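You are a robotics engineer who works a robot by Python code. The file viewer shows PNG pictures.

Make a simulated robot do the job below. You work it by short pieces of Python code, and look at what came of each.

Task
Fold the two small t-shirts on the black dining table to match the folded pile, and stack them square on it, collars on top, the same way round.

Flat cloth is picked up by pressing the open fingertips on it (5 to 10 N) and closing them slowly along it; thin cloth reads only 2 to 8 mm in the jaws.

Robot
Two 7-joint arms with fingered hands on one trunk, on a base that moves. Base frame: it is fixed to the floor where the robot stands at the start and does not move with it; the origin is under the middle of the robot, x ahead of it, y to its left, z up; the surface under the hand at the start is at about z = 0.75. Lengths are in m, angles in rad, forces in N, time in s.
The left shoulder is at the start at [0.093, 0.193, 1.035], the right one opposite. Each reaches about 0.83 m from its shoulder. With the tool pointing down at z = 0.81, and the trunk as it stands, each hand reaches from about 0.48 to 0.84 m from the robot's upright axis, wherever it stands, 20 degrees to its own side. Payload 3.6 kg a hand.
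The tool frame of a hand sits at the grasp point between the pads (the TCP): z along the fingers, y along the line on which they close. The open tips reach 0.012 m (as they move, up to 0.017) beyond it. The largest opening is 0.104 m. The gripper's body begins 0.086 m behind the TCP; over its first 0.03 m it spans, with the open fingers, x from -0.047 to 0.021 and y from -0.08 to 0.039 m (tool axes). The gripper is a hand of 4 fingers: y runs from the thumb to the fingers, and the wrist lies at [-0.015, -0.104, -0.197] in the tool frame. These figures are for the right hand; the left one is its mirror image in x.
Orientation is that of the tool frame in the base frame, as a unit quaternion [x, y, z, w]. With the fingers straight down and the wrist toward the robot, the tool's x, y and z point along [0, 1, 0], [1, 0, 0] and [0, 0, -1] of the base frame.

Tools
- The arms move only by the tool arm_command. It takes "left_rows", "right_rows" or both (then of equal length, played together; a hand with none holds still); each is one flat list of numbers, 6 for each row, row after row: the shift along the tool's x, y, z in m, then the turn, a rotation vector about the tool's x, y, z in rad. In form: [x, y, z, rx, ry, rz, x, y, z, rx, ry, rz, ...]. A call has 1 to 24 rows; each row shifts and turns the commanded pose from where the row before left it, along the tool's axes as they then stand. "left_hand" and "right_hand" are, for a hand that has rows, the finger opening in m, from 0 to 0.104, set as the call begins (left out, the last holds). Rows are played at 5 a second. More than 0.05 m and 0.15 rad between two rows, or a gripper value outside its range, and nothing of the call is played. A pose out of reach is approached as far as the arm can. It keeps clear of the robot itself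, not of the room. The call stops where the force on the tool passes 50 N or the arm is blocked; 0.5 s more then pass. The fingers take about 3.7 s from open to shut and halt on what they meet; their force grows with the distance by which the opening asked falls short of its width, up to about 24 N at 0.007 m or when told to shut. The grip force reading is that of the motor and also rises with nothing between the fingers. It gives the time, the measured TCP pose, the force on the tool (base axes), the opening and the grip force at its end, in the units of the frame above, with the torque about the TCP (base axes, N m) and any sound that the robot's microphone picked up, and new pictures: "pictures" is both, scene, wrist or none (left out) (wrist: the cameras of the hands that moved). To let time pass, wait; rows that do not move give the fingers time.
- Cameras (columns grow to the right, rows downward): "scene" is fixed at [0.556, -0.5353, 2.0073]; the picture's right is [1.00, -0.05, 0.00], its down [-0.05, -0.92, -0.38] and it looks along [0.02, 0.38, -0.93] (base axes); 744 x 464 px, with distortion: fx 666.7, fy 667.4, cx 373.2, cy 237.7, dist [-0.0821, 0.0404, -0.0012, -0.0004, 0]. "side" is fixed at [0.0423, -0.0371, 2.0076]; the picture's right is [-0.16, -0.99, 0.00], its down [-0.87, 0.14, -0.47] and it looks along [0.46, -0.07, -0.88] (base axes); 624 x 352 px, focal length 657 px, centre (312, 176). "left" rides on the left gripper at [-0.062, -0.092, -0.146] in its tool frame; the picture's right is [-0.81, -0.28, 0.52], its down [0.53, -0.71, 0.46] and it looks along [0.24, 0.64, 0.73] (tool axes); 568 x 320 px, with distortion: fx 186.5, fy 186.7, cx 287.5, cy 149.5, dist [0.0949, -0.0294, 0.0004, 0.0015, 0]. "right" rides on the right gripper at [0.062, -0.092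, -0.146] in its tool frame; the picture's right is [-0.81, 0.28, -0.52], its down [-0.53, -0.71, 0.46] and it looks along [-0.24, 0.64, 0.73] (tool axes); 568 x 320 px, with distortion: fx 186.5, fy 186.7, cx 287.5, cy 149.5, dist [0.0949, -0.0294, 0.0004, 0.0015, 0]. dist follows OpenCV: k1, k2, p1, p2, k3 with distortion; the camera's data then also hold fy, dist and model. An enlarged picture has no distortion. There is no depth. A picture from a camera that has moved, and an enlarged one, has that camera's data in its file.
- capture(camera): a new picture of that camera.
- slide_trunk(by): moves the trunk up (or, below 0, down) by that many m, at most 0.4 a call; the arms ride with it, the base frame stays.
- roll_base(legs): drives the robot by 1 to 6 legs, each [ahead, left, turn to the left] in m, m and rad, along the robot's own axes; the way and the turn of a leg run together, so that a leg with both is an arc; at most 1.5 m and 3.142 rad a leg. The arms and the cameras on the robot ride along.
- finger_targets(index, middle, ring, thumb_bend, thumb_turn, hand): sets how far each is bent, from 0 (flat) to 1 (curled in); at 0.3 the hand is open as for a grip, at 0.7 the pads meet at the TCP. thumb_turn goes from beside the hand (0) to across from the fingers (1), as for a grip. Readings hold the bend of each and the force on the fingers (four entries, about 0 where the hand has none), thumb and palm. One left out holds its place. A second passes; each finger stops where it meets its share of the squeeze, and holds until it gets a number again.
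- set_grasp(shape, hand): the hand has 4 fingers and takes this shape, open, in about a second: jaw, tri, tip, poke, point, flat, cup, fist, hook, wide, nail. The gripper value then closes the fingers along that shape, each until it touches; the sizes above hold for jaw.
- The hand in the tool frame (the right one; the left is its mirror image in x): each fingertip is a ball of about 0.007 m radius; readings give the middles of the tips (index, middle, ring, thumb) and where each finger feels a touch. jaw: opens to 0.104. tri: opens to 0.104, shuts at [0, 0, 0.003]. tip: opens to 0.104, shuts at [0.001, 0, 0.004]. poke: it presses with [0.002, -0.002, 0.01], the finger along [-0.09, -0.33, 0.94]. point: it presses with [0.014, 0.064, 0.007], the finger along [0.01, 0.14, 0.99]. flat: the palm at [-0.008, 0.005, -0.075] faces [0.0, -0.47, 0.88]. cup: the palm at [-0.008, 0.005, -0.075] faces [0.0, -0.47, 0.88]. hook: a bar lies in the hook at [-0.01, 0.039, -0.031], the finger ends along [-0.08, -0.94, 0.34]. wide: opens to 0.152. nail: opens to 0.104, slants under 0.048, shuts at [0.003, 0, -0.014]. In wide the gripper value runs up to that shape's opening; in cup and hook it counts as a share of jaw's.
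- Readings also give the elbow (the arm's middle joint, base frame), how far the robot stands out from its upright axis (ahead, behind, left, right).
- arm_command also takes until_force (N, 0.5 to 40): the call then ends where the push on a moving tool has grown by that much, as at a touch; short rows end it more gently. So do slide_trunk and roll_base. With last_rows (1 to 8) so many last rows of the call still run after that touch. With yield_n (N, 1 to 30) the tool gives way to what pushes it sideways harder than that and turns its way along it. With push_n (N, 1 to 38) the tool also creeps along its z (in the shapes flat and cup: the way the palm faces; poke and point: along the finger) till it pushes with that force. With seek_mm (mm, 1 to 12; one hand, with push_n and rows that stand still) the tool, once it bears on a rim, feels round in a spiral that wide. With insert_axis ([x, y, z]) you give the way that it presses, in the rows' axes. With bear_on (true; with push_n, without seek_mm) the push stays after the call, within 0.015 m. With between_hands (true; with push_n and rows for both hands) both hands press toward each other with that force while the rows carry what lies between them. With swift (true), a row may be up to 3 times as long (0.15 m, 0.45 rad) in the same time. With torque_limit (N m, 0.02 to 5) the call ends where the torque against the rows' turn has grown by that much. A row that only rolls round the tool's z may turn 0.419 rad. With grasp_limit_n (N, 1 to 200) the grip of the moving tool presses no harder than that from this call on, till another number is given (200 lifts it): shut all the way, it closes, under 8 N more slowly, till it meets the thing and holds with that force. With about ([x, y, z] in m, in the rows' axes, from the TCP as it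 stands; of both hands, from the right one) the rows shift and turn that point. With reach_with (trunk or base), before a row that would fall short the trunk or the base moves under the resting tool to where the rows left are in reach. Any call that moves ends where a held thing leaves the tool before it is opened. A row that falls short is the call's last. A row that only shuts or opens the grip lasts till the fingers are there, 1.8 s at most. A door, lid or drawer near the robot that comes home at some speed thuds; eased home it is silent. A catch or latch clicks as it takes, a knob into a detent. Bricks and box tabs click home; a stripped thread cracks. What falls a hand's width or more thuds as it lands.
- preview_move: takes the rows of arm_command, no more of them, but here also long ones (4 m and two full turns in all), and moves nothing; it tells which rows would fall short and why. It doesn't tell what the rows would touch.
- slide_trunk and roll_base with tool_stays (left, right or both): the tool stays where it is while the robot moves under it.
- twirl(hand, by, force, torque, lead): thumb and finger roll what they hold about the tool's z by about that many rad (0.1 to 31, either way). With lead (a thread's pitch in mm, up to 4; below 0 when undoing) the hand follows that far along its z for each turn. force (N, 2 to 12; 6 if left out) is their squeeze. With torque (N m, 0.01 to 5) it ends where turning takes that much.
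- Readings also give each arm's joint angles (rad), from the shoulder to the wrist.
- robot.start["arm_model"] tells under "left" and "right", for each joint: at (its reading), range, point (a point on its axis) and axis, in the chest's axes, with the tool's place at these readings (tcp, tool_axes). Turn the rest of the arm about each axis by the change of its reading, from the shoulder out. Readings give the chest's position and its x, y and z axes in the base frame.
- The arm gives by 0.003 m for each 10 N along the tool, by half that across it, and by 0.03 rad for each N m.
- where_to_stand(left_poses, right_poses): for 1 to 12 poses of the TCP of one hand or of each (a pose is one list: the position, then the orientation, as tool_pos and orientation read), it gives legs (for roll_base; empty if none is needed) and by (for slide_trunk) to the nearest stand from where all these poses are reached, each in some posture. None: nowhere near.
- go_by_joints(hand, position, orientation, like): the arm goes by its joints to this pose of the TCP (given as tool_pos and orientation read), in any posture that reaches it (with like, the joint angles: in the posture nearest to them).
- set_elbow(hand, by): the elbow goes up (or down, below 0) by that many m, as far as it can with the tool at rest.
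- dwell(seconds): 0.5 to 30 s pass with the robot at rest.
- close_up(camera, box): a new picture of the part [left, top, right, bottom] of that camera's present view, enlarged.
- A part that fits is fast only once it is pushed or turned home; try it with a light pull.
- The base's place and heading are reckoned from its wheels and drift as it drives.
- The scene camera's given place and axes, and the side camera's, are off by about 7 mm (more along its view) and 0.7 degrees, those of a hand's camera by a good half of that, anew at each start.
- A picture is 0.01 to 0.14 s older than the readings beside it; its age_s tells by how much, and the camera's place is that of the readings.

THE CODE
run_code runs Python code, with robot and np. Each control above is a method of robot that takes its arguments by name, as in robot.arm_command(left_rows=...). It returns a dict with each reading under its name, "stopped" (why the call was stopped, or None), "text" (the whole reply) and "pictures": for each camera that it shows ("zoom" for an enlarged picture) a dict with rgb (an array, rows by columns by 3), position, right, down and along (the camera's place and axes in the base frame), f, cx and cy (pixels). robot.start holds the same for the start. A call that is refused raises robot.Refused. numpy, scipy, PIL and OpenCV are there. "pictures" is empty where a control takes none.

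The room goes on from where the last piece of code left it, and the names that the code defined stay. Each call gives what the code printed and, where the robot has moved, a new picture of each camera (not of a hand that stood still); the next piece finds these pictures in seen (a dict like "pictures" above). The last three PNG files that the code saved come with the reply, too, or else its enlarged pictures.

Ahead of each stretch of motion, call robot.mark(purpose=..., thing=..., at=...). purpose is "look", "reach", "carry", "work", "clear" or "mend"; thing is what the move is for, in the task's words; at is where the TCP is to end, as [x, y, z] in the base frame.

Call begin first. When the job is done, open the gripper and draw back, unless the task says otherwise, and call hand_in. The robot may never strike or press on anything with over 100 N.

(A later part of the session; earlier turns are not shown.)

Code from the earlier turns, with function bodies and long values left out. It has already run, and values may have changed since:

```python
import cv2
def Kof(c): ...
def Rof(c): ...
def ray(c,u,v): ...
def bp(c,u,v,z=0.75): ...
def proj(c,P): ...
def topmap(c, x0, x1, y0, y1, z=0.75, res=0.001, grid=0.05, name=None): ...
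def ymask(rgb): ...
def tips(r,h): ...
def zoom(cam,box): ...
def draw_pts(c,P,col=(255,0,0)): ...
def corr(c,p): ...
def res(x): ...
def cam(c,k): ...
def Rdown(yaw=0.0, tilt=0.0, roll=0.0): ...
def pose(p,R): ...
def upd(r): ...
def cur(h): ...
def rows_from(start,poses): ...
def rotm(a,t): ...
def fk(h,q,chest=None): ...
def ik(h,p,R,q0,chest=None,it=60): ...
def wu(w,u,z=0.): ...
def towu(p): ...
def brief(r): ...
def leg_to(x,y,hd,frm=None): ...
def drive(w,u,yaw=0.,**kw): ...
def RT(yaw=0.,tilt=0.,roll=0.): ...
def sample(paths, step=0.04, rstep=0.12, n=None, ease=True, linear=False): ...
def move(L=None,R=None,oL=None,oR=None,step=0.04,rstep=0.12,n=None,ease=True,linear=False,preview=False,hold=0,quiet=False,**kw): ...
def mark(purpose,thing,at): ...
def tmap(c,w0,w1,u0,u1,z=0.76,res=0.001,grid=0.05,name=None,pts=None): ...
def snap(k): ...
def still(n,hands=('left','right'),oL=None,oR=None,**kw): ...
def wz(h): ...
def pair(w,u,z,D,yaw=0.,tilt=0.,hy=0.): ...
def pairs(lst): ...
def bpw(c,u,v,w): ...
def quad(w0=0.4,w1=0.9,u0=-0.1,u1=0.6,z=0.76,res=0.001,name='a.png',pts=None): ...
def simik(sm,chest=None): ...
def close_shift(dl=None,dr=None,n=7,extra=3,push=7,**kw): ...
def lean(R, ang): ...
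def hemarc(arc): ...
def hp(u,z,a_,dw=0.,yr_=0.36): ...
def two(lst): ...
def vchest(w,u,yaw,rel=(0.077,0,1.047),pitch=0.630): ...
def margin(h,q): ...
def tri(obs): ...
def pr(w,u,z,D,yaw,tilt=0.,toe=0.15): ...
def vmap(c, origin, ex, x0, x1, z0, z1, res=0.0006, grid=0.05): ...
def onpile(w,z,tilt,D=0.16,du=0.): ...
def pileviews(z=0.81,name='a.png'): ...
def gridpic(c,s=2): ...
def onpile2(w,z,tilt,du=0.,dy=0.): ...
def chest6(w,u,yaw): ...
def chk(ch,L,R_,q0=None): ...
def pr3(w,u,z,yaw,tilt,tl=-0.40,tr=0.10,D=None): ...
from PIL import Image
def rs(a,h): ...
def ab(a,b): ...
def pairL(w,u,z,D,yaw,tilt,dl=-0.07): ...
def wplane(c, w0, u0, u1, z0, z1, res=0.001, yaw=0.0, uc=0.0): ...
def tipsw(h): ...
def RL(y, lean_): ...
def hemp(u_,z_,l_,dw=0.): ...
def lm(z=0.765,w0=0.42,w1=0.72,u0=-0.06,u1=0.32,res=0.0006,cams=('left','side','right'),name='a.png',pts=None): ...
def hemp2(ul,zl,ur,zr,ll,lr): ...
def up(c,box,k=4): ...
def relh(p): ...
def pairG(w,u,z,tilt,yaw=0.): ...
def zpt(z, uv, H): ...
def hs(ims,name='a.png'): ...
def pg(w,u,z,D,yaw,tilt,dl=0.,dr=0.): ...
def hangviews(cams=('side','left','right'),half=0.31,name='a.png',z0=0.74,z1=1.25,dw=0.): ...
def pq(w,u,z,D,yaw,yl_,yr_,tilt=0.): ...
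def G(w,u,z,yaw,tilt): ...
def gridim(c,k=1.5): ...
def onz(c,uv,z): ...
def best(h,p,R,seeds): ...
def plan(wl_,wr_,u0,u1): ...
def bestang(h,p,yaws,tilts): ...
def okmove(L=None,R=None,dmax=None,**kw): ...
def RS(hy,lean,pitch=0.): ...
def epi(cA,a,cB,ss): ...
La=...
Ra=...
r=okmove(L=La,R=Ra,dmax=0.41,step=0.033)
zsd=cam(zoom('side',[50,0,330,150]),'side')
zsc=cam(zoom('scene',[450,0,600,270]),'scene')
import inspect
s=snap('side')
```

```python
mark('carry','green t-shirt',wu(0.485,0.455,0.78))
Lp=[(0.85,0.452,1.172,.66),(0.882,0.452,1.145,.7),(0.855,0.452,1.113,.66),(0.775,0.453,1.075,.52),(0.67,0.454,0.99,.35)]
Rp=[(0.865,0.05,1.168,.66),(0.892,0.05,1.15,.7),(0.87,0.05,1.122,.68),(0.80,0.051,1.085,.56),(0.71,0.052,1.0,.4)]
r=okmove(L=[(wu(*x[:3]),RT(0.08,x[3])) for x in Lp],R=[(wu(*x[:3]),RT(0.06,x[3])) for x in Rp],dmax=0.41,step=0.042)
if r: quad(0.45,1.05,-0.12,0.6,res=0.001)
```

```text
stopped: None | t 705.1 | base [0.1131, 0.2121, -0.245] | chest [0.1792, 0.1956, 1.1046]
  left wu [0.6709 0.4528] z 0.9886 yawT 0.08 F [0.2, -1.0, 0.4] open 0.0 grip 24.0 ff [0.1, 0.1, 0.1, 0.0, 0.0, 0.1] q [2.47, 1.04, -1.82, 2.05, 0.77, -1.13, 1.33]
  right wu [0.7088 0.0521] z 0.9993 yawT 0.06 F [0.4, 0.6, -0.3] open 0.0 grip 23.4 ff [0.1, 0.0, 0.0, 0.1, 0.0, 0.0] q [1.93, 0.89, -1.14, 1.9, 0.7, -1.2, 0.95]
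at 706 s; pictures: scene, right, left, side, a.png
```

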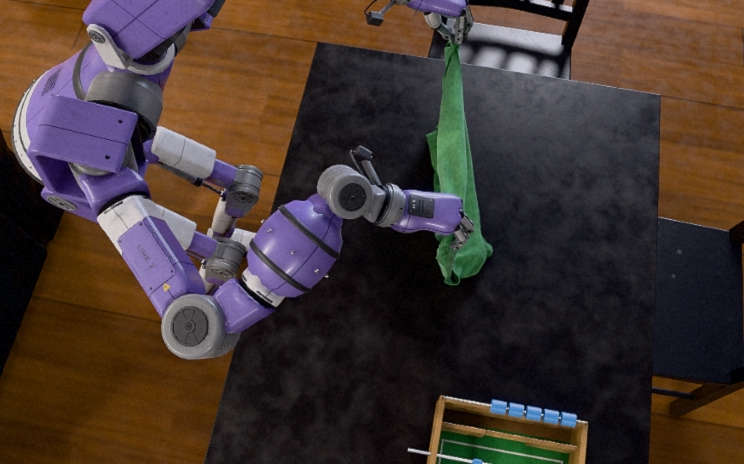

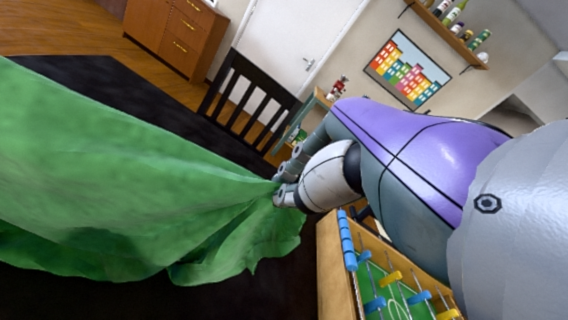

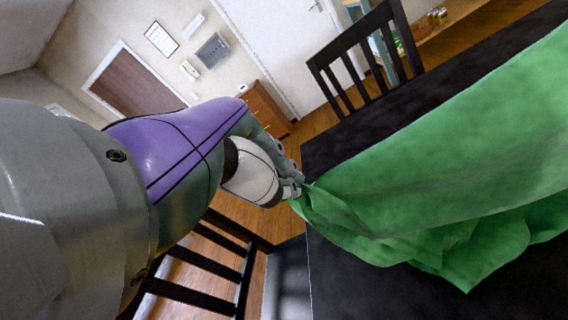

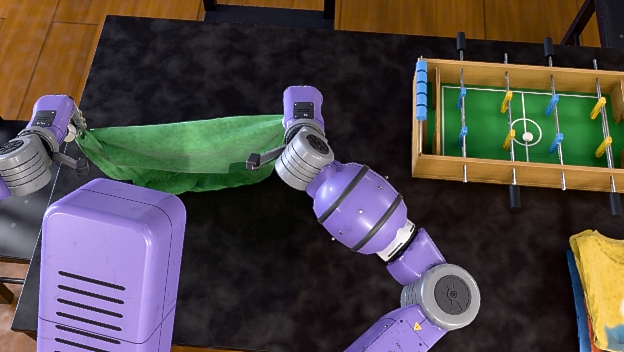

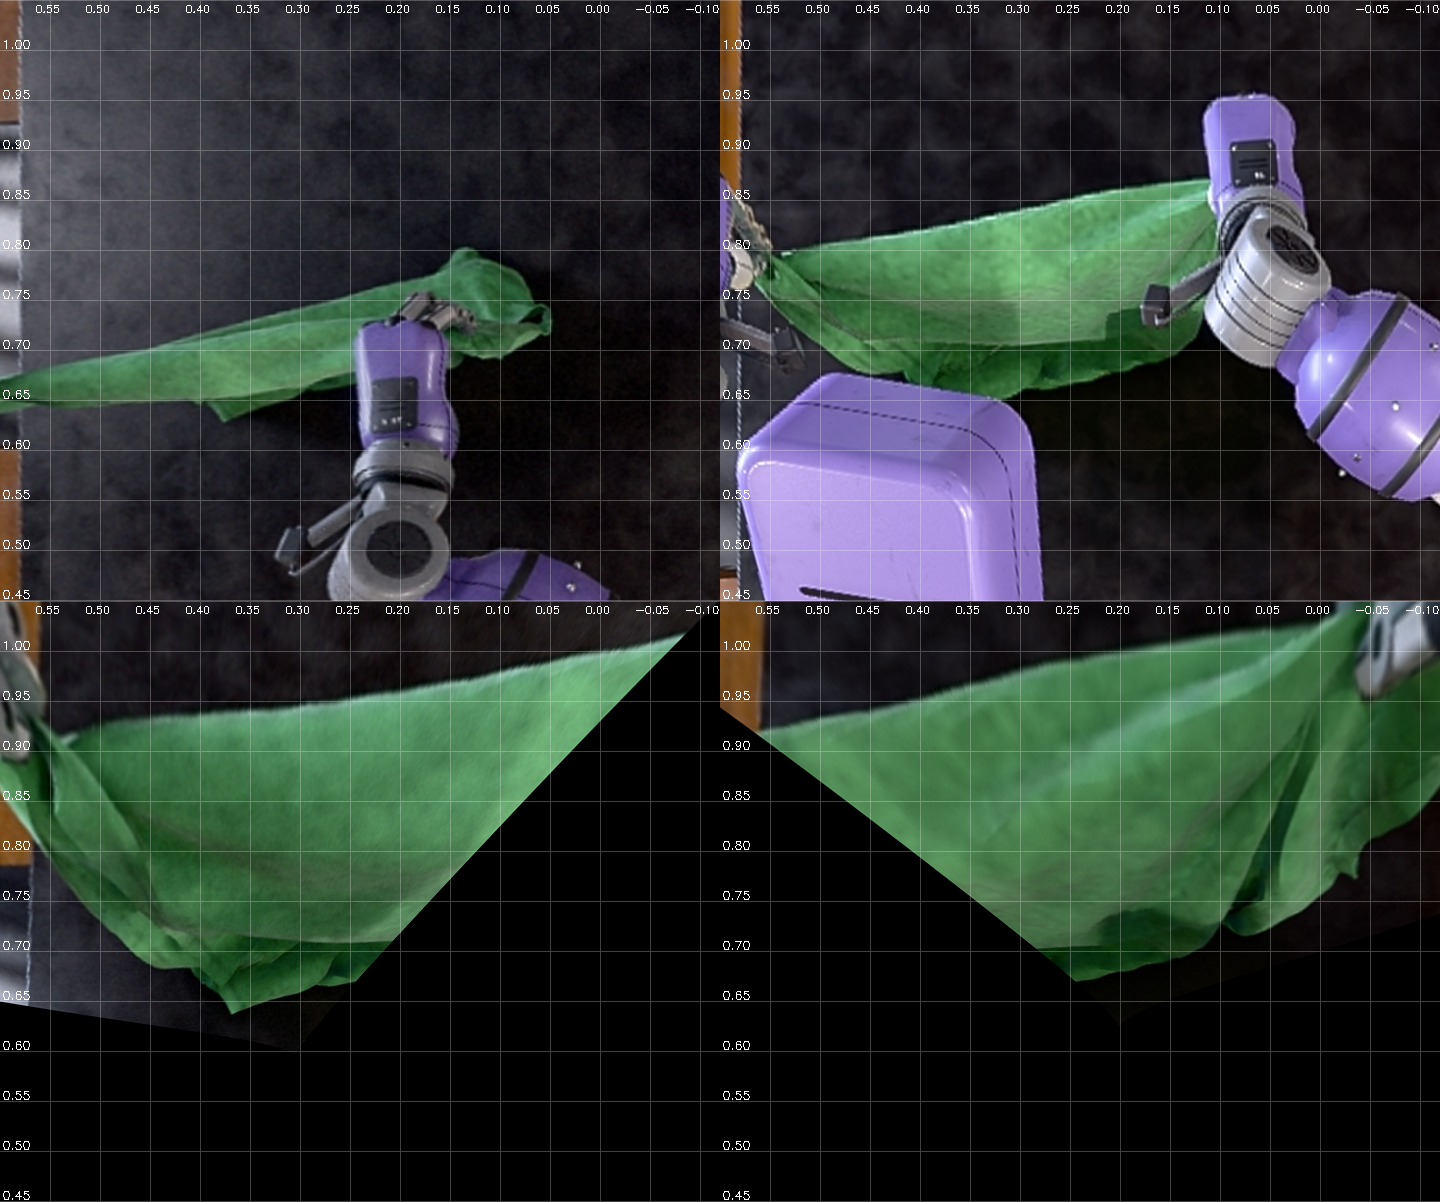

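```python
def simchain(w0,z0,rows,Lh=0.365,N=12,mu=0.3,damp=0.8,kb=0.002,curl=0.2,tau=0.12,T_after=0.6,rec=0.1):
    dt=0.002; l=Lh/N; x=np.stack([np.full(N+1,w0),z0-l*np.arange(N+1)],1); v=np.zeros_like(x)
    cmd=np.vstack([[w0,z0],np.array([w0,z0])+np.cumsum(rows,0)]); tt=np.arange(len(cmd))*0.2
    f1=np.array([w0,z0],float); f2=f1.copy(); out=[]; td=None
    for k in range(-750,int((tt[-1]+T_after)/dt)):
        t=k*dt; c=np.array([np.interp(t,tt,cmd[:,0]),np.interp(t,tt,cmd[:,1])])
        f1+=(c-f1)*dt/tau; f2+=(f1-f2)*dt/(tau*0.6)
        a=np.tile([0,-9.81],(N+1,1)); a[:,0]-=9.81*curl*np.linspace(0.3,1.5,N+1)*(x[:,1]>0.758)
        d2=x[:-2]-2*x[1:-1]+x[2:]; fb=np.zeros_like(x); fb[:-2]-=d2; fb[1:-1]+=2*d2; fb[2:]-=d2
        a+=fb*kb/l**4*0.2
        v+=a*dt; v*=1-(damp if t>0 else 5)*dt; p=x+v*dt; p[0]=f2
        for it in range(8):
            for s in(0,1):
                i=np.arange(s,N,2); d=p[i+1]-p[i]; n=np.linalg.norm(d,axis=1,keepdims=True); e=d*(1-l/n)
                wa=np.where(i==0,0,.5)[:,None]; p[i]+=e*wa; p[i+1]-=e*(1-wa)
        pen=np.clip(0.755-p[:,1],0,None); p[:,1]+=pen; dx=p[:,0]-x[:,0]; p[:,0]-=np.sign(dx)*np.minimum(abs(dx),mu*pen)
        if td is None and pen.max()>0 and t>0: d=p[-1]-p[-4]; td=(round(t,2),round(float(np.arctan2(d[0],-d[1])),2),round(float(p[-1,0]),3))
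        v=(p-x)/dt; x=p
        if t>=0 and k%int(rec/dt)==0: out.append(x.copy())
    return out,td
def drawsim(out):
    im=np.full((300,450,3),255,np.uint8)
    for j,x in enumerate(out):
        P=np.stack([(x[:,0]-0.4)*600,(1.22-x[:,1])*600],1).astype(np.int32)
        cv2.polylines(im,[P],False,(int(255*j/len(out)),0,int(255*(1-j/len(out)))),1+(j==len(out)-1),cv2.LINE_AA)
    return im
A=np.array([(.06,0),(.10,0),(.08,-.005),(-.01,-.03),(-.09,-.07),(-.09,-.08),(-.07,-.07),(-.05,-.06),(-.03,-.04),(-.01,-.015)])
B=np.array([(.08,0),(.10,0),(.02,-.015),(-.09,-.06),(-.10,-.08),(-.07,-.08),(-.05,-.07),(-.03,-.045),(-.015,-.02)])
C=np.array([(.07,0),(.11,0),(.06,-.01),(-.07,-.05),(-.11,-.09),(-.08,-.08),(-.05,-.07),(-.03,-.05),(-.015,-.02)])
ims=[]
for rows in(A,B,C):
    row=[]
    for kw in(dict(),dict(damp=3),dict(tau=0.18,curl=0.3),dict(kb=0.02,curl=0.3)):
        w0=0.84-np.cumsum(rows[:,0]).max(); o,td=simchain(w0,1.15,rows,**kw); print(td,end=' '); row.append(drawsim(o))
    print(); ims.append(np.hstack(row))
Image.fromarray(np.vstack(ims)).save('a.png')
```

```text
(0.92, 0.01, 0.837) (0.93, -0.22, 0.77) (0.98, -0.14, 0.762) (0.92, -0.06, 0.796) 
(0.8, 0.06, 0.829) (0.81, -0.19, 0.763) (0.87, -0.17, 0.753) (0.8, -0.12, 0.782) 
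(0.84, -0.03, 0.814) (0.86, -0.27, 0.749) (0.91, -0.19, 0.742) (0.84, -0.13, 0.774)
at 706 s; pictures: a.png
```

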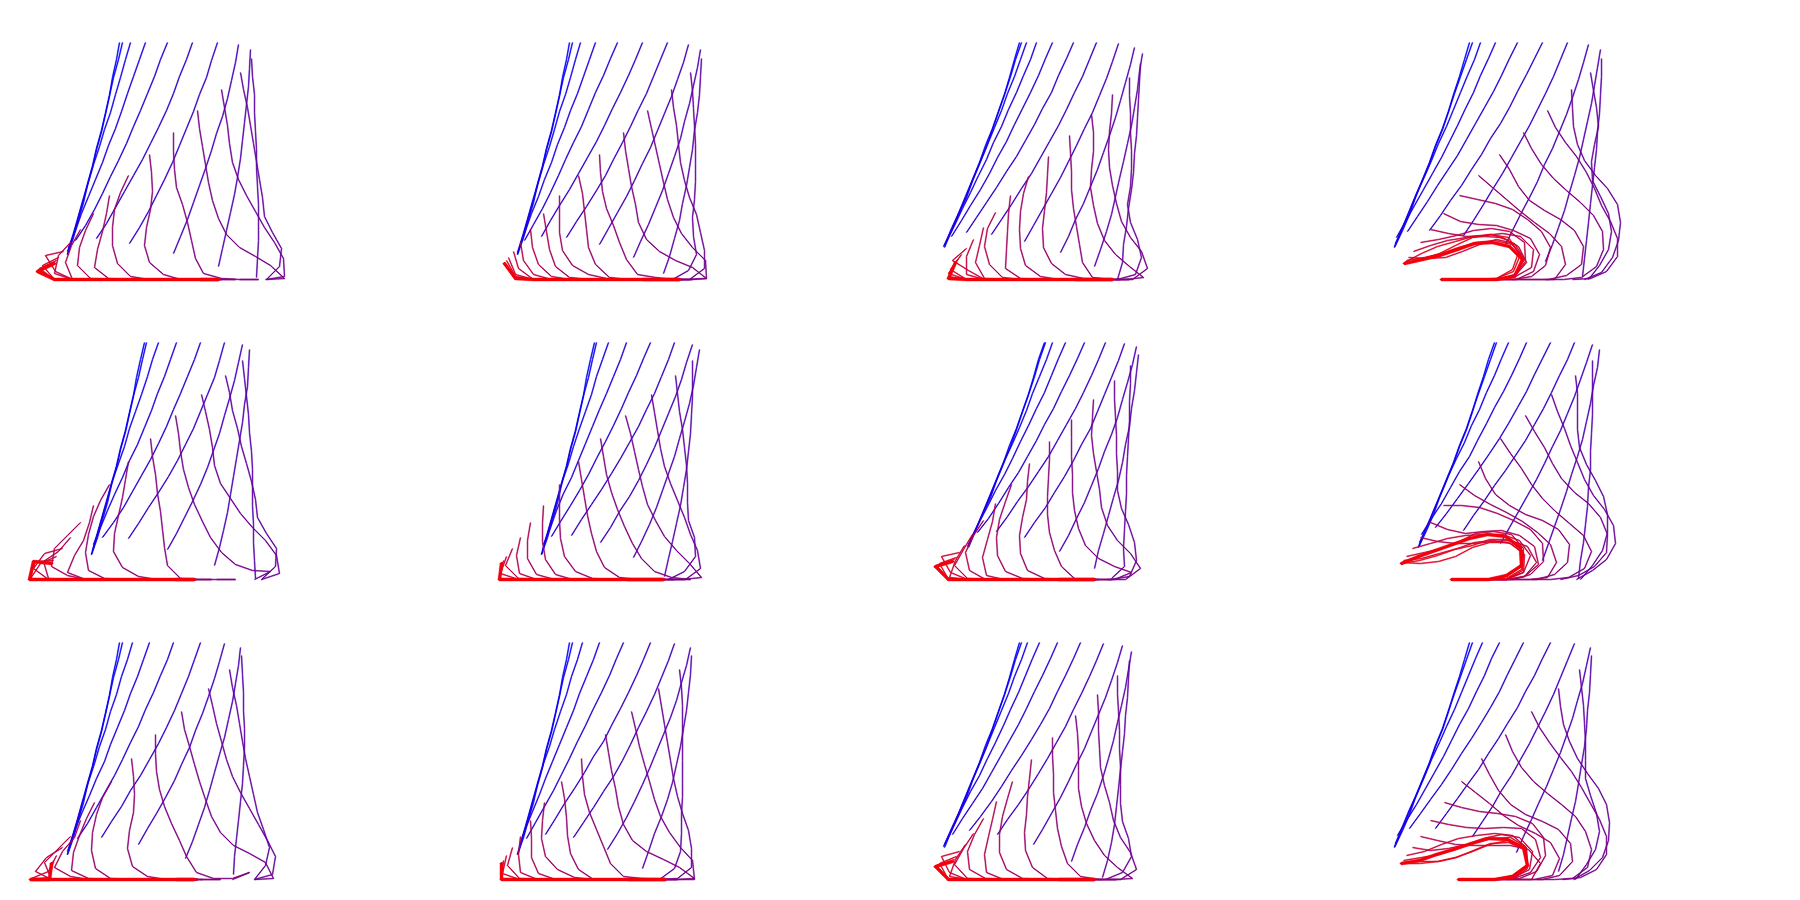

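```python
A=np.array([(.06,0),(.10,0),(.08,0),(-.01,0),(-.09,-.025),(-.10,-.08),(-.07,-.11),(-.05,-.09),(-.03,-.06),(-.01,-.015)])
B=np.array([(.09,0),(.12,0),(.03,0),(-.10,-.01),(-.11,-.07),(-.07,-.12),(-.045,-.10),(-.025,-.06),(-.01,-.02)])
C=np.array([(.09,0),(.13,0),(.06,0),(-.06,-.005),(-.12,-.04),(-.09,-.11),(-.05,-.11),(-.03,-.08),(-.01,-.035)])
ims=[]
for rows in(A,B,C):
    row=[]
    for kw in(dict(),dict(damp=3,curl=0.3,kb=0.006),dict(tau=0.16,curl=0.3,kb=0.006),dict(kb=0.02,curl=0.3)):
        w0=0.85-np.cumsum(rows[:,0]).max(); o,td=simchain(w0,1.17,rows,**kw); print(td,end=' '); row.append(drawsim(o))
    print(); ims.append(np.hstack(row))
Image.fromarray(np.vstack(ims)).save('a.png')
```

```text
(1.23, 0.21, 0.771) (1.22, 0.01, 0.731) (1.26, -0.07, 0.704) (1.22, -0.02, 0.719) 
(1.12, 0.43, 0.775) (1.08, 0.14, 0.734) (1.12, 0.14, 0.73) (1.09, 0.22, 0.744) 
(1.17, 0.32, 0.756) (1.15, 0.11, 0.724) (1.19, 0.09, 0.709) (1.15, 0.13, 0.721)
at 706 s; pictures: a.png
```

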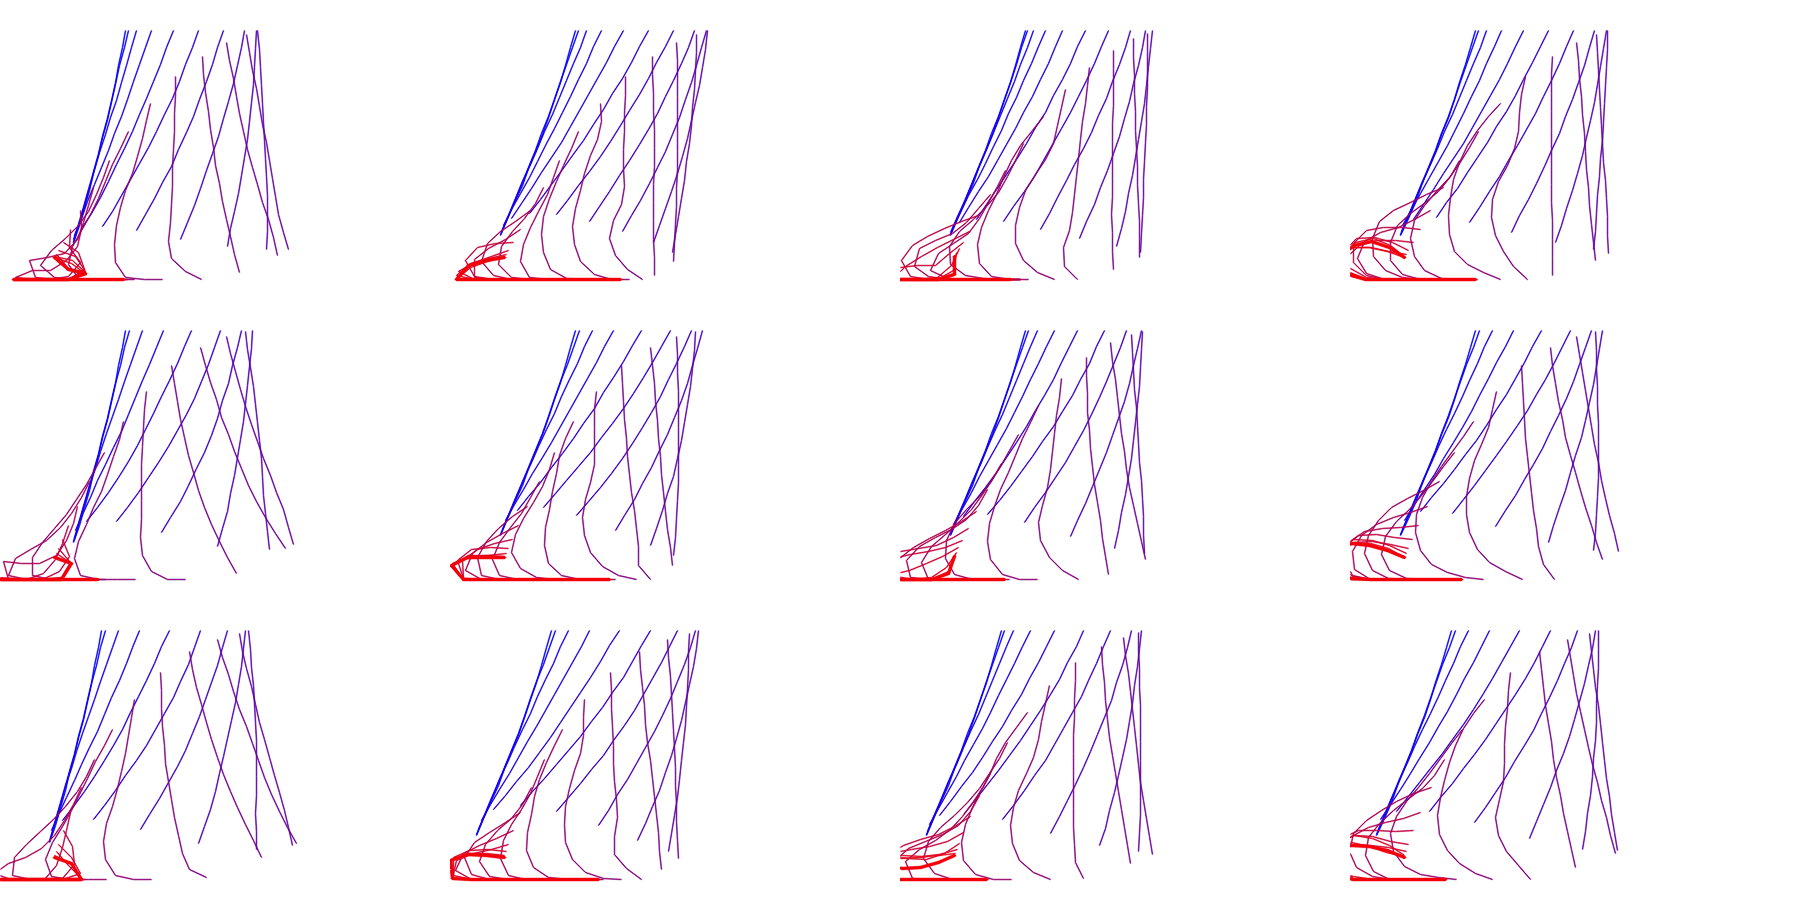

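```python
mark('mend','green t-shirt',wu(0.69,0.452,1.165))
r=okmove(L=[(wu(0.63,0.452,1.07),RT(0.08,.33)),(wu(0.61,0.452,1.165),RT(0.08,.32))],R=[(wu(0.655,0.052,1.075),RT(0.1,.36)),(wu(0.625,0.052,1.168),RT(0.12,.34))],dmax=0.405)
if r:
    drive(0.14,0.235,0.)
    hangviews(name='a.png')
```

```text
stopped: None | t 707.7 | base [0.1131, 0.2121, -0.245] | chest [0.1793, 0.1956, 1.1044]
  left wu [0.6112 0.4527] z 1.1659 yawT 0.08 F [-0.4, -0.7, 0.1] open 0.0 grip 24.0 ff [0.1, 0.0, 0.0, 0.0, 0.0, 0.0] q [2.65, 1.0, -1.4, 1.97, 1.22, -1.52, 1.01]
  right wu [0.6256 0.0523] z 1.1687 yawT 0.12 F [0.5, 0.8, -0.5] open 0.0 grip 24.1 ff [0.0, 0.0, 0.0, 0.1, 0.1, 0.0] q [2.29, 0.87, -0.96, 1.92, 1.14, -1.58, 0.8]
stopped: None | t 709.8 | base [0.194, 0.193, -0.242] | chest [0.2578, 0.1789, 1.1044]
  left wu [0.6904 0.4571] z 1.1659 yawT 0.09 F [0.1, -0.9, -0.3] open 0.0 grip 24.4 ff [0.1, 0.0, 0.0, 0.0, 0.0, 0.0] q [2.65, 1.0, -1.4, 1.97, 1.22, -1.52, 1.01]
  right wu [0.7069 0.057 ] z 1.1683 yawT 0.12 F [0.7, 0.7, -0.2] open 0.0 grip 23.7 ff [0.0, 0.0, 0.0, 0.0, 0.0, 0.0] q [2.29, 0.87, -0.96, 1.92, 1.14, -1.58, 0.8]
at 712 s; pictures: scene, right, left, side, a.png
```

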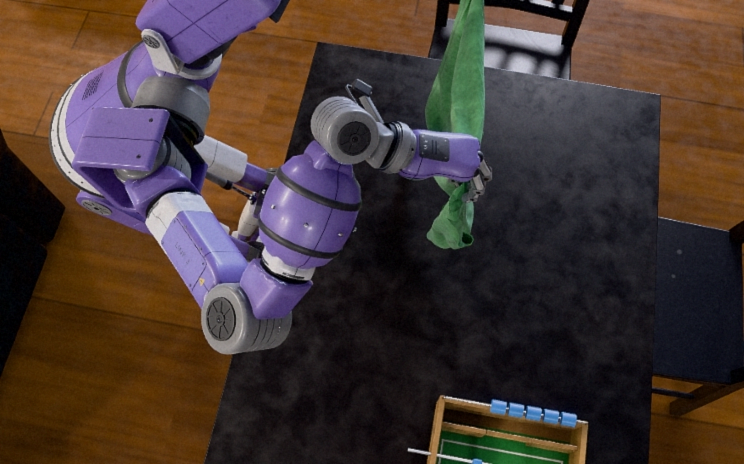

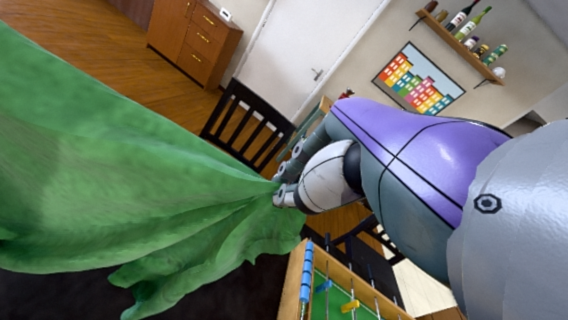

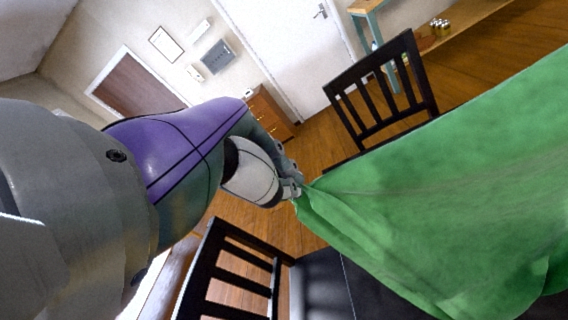

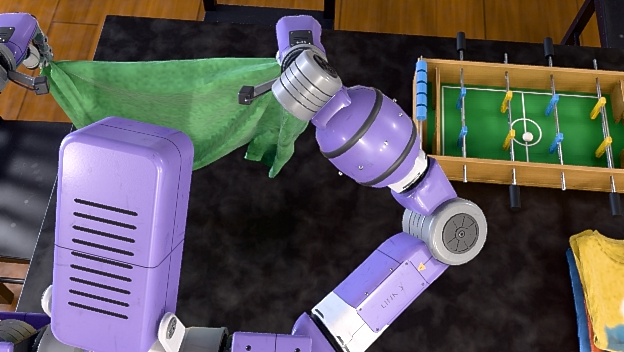

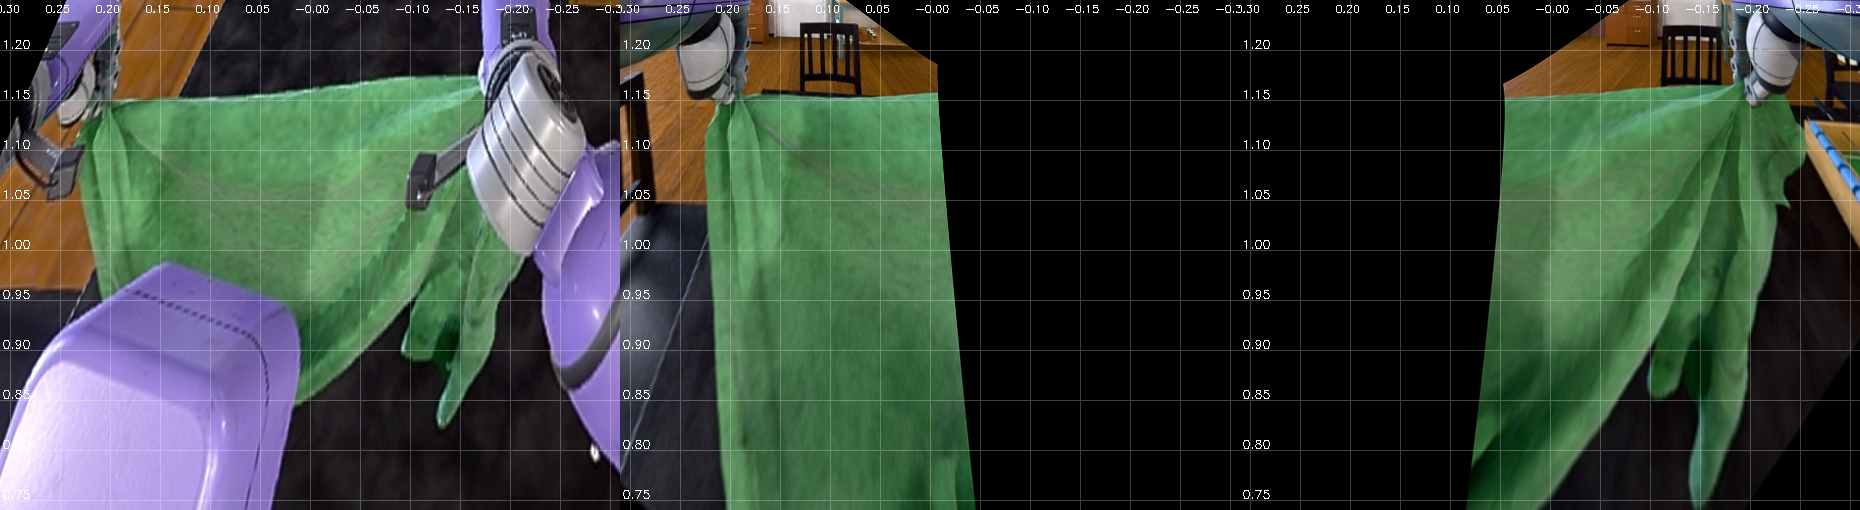

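```python
c1=cam(zoom('scene',(380,0,560,270)),'scene'); c2=cam(zoom('side',(20,20,340,200)),'side')
print(c1['rgb'].shape,c2['rgb'].shape)
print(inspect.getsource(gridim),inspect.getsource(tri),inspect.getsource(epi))
Image.fromarray(gridim(c1,2)).save('a.png'); Image.fromarray(gridim(c2,2)).save('b.png')
cl=snap('left'); cr=snap('right')
Image.fromarray(np.vstack([gridim(cl,2),gridim(cr,2)])).save('c.png')
```

```text
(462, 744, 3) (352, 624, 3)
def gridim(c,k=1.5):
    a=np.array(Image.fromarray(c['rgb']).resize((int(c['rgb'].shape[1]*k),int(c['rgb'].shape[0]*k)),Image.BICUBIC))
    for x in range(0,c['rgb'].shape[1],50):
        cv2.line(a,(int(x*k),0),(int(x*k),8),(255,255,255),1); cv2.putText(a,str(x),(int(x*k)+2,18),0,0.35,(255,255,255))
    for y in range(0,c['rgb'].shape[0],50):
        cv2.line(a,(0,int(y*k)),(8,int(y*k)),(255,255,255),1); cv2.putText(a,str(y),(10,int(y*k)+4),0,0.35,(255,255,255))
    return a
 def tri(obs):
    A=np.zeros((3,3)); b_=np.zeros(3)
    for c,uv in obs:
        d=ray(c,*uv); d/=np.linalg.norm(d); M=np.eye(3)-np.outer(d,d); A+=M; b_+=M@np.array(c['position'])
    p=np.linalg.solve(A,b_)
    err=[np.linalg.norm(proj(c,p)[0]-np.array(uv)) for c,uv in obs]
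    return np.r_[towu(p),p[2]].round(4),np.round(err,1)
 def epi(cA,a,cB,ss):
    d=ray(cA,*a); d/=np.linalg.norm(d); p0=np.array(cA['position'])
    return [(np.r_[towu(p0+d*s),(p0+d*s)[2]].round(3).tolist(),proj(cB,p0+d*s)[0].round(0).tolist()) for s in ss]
at 714 s; pictures: a.png, b.png, c.png
```

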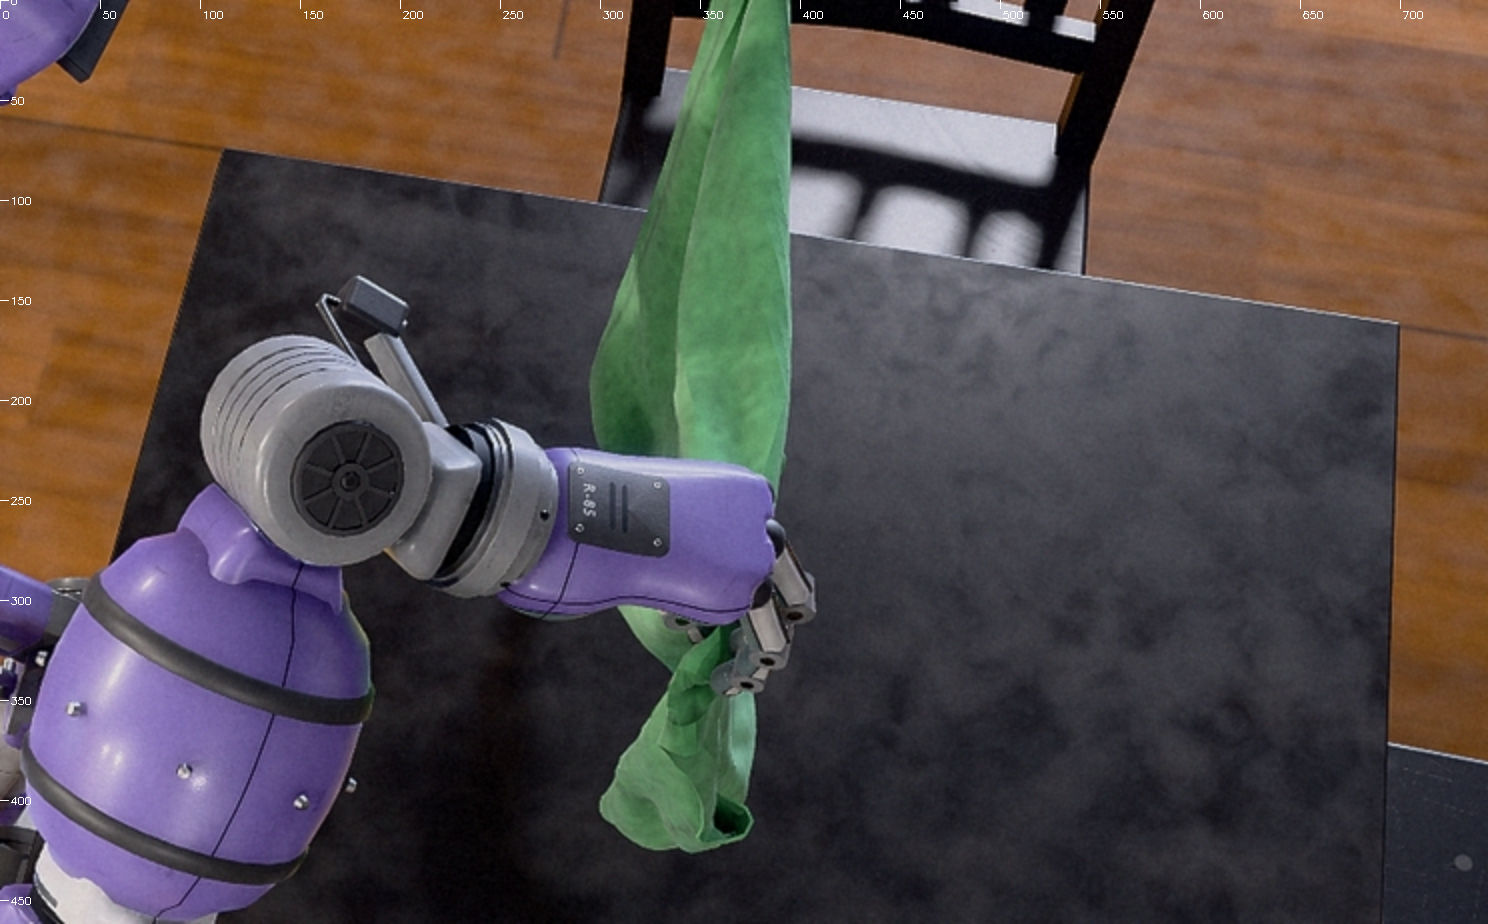

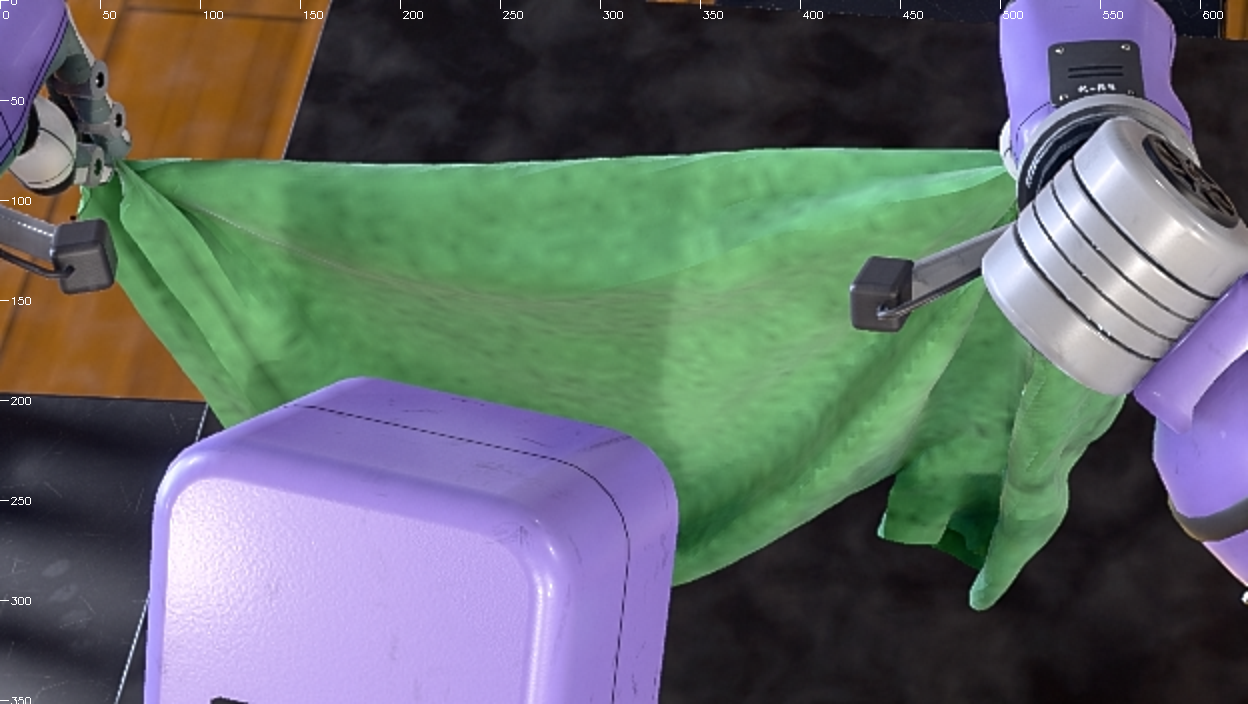

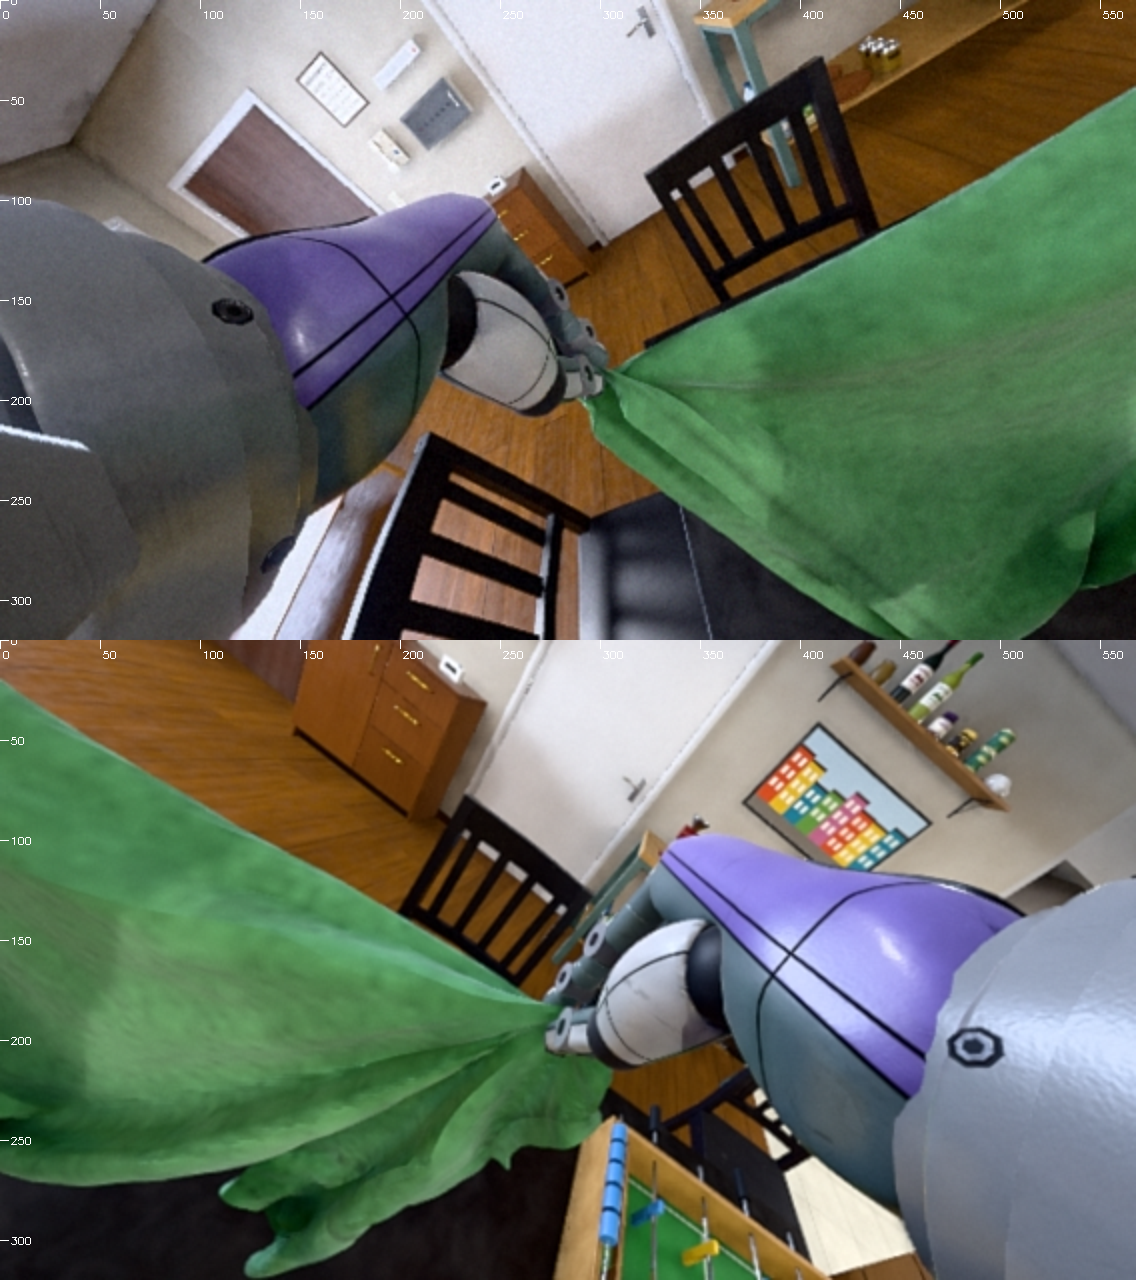

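```python
mark('carry','green t-shirt',wu(0.64,0.457,0.98))
rw=np.array([(.09,0.003),(.12,0),(.03,0),(-.10,-.012),(-.11,-.072),(-.06,-.075),(-.02,-.03)])
cw=np.cumsum(rw,0); tl=[.43,.58,.62,.49,.33,.24,.2]
Lw=[(wu(0.6904+a,0.458,1.166+b),RT(0.08,t)) for (a,b),t in zip(cw,tl)]
dzr=[-0.008,-0.014,-0.016,-0.016,-0.016,-0.014,-0.012]
Rw=[(wu(0.7069+a,0.0555,1.168+b+d),RT(0.12 if i<5 else 0.16,t+0.02)) for i,((a,b),t,d) in enumerate(zip(cw,tl,dzr))]
print([round(float(np.linalg.norm(a[0]-b[0])),4) for a,b in zip(Lw,Rw)])
rl=rows_from(cur('left'),Lw); rr=rows_from(cur('right'),Rw)
pv=robot.preview_move(left_rows=rl,right_rows=rr); print([l for l in pv['text'].split('\n') if 'fingertips' not in l])
if 'every row is in reach' in pv['text']:
    r=upd(robot.arm_command(left_rows=rl,right_rows=rr,swift=True)); brief(r)
    quad(0.5,1.1,-0.12,0.6,res=0.001)
```

```text
[0.4029, 0.403, 0.4031, 0.4031, 0.4031, 0.403, 0.403]
['every row is in reach']
stopped: None | t 716.6 | base [0.1942, 0.193, -0.242] | chest [0.258, 0.1788, 1.104]
  left wu [0.6403 0.4576] z 0.9801 yawT 0.08 F [0.2, -0.6, 0.0] open 0.0 grip 24.3 ff [0.0, 0.1, 0.1, 0.0, 0.0, 0.0] q [2.37, 1.22, -1.57, 2.37, 0.96, -1.38, 1.27]
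  right wu [0.6566 0.0558] z 0.9703 yawT 0.16 F [0.7, 0.8, -0.1] open 0.0 grip 23.7 ff [0.1, 0.0, 0.1, 0.1, 0.0, 0.0] q [1.88, 1.13, -1.09, 2.32, 0.92, -1.34, 1.01]
at 718 s; pictures: scene, right, left, side, a.png
```

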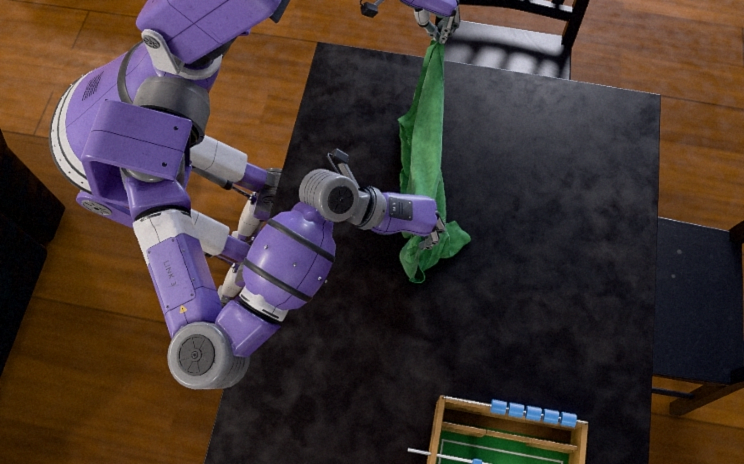

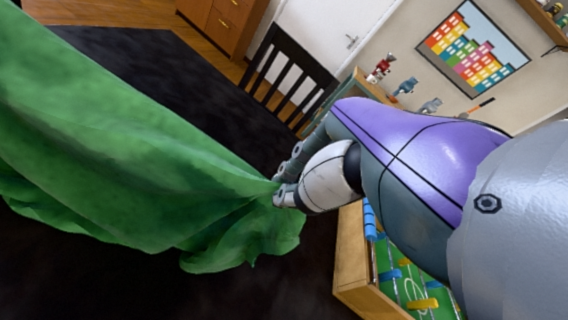

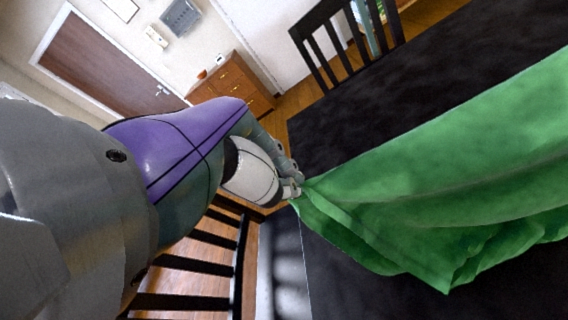

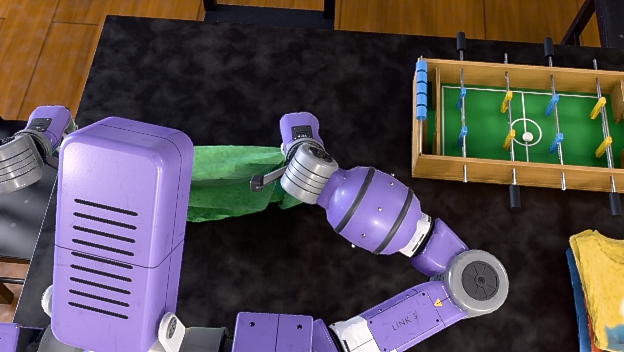

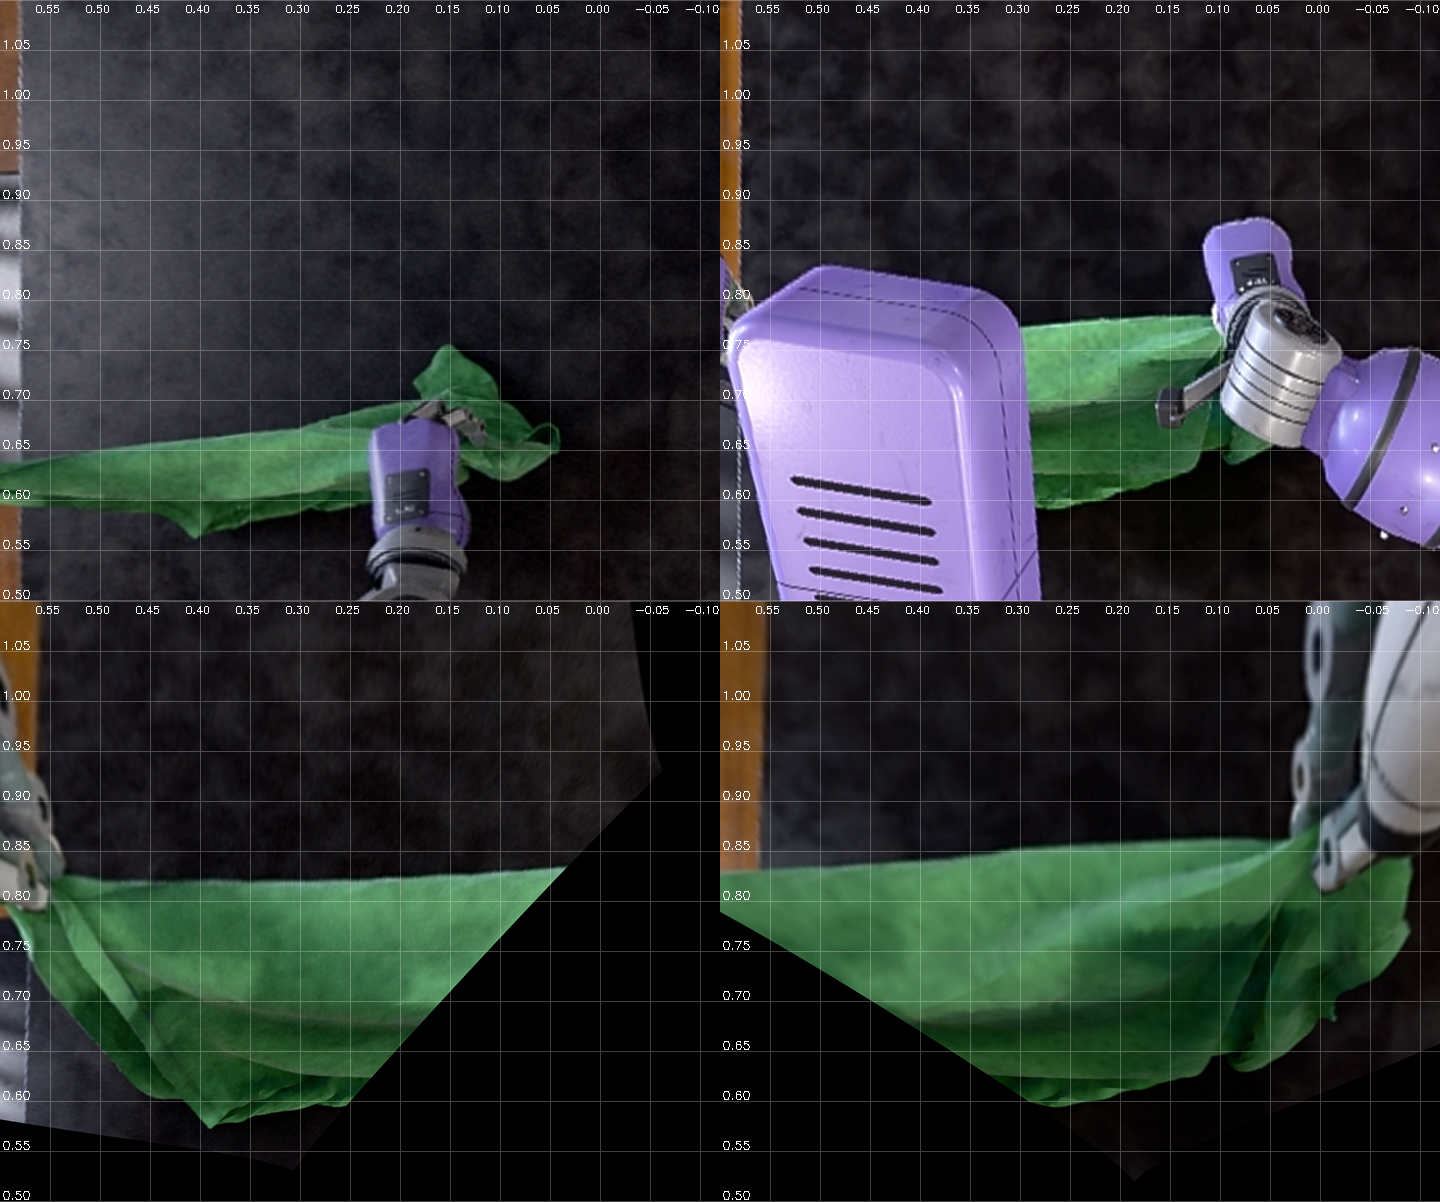

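```python
c1=cam(zoom('scene',(370,30,490,190)),'scene'); c2=cam(zoom('left',(330,190,568,320)),'left'); c3=cam(zoom('right',(0,150,280,300)),'right')
Image.fromarray(gridim(c1,2)).save('a.png'); Image.fromarray(gridim(c2,2.5)).save('b.png'); Image.fromarray(gridim(c3,2.5)).save('c.png')
```

```text
at 718 s; pictures: a.png, b.png, c.png
```

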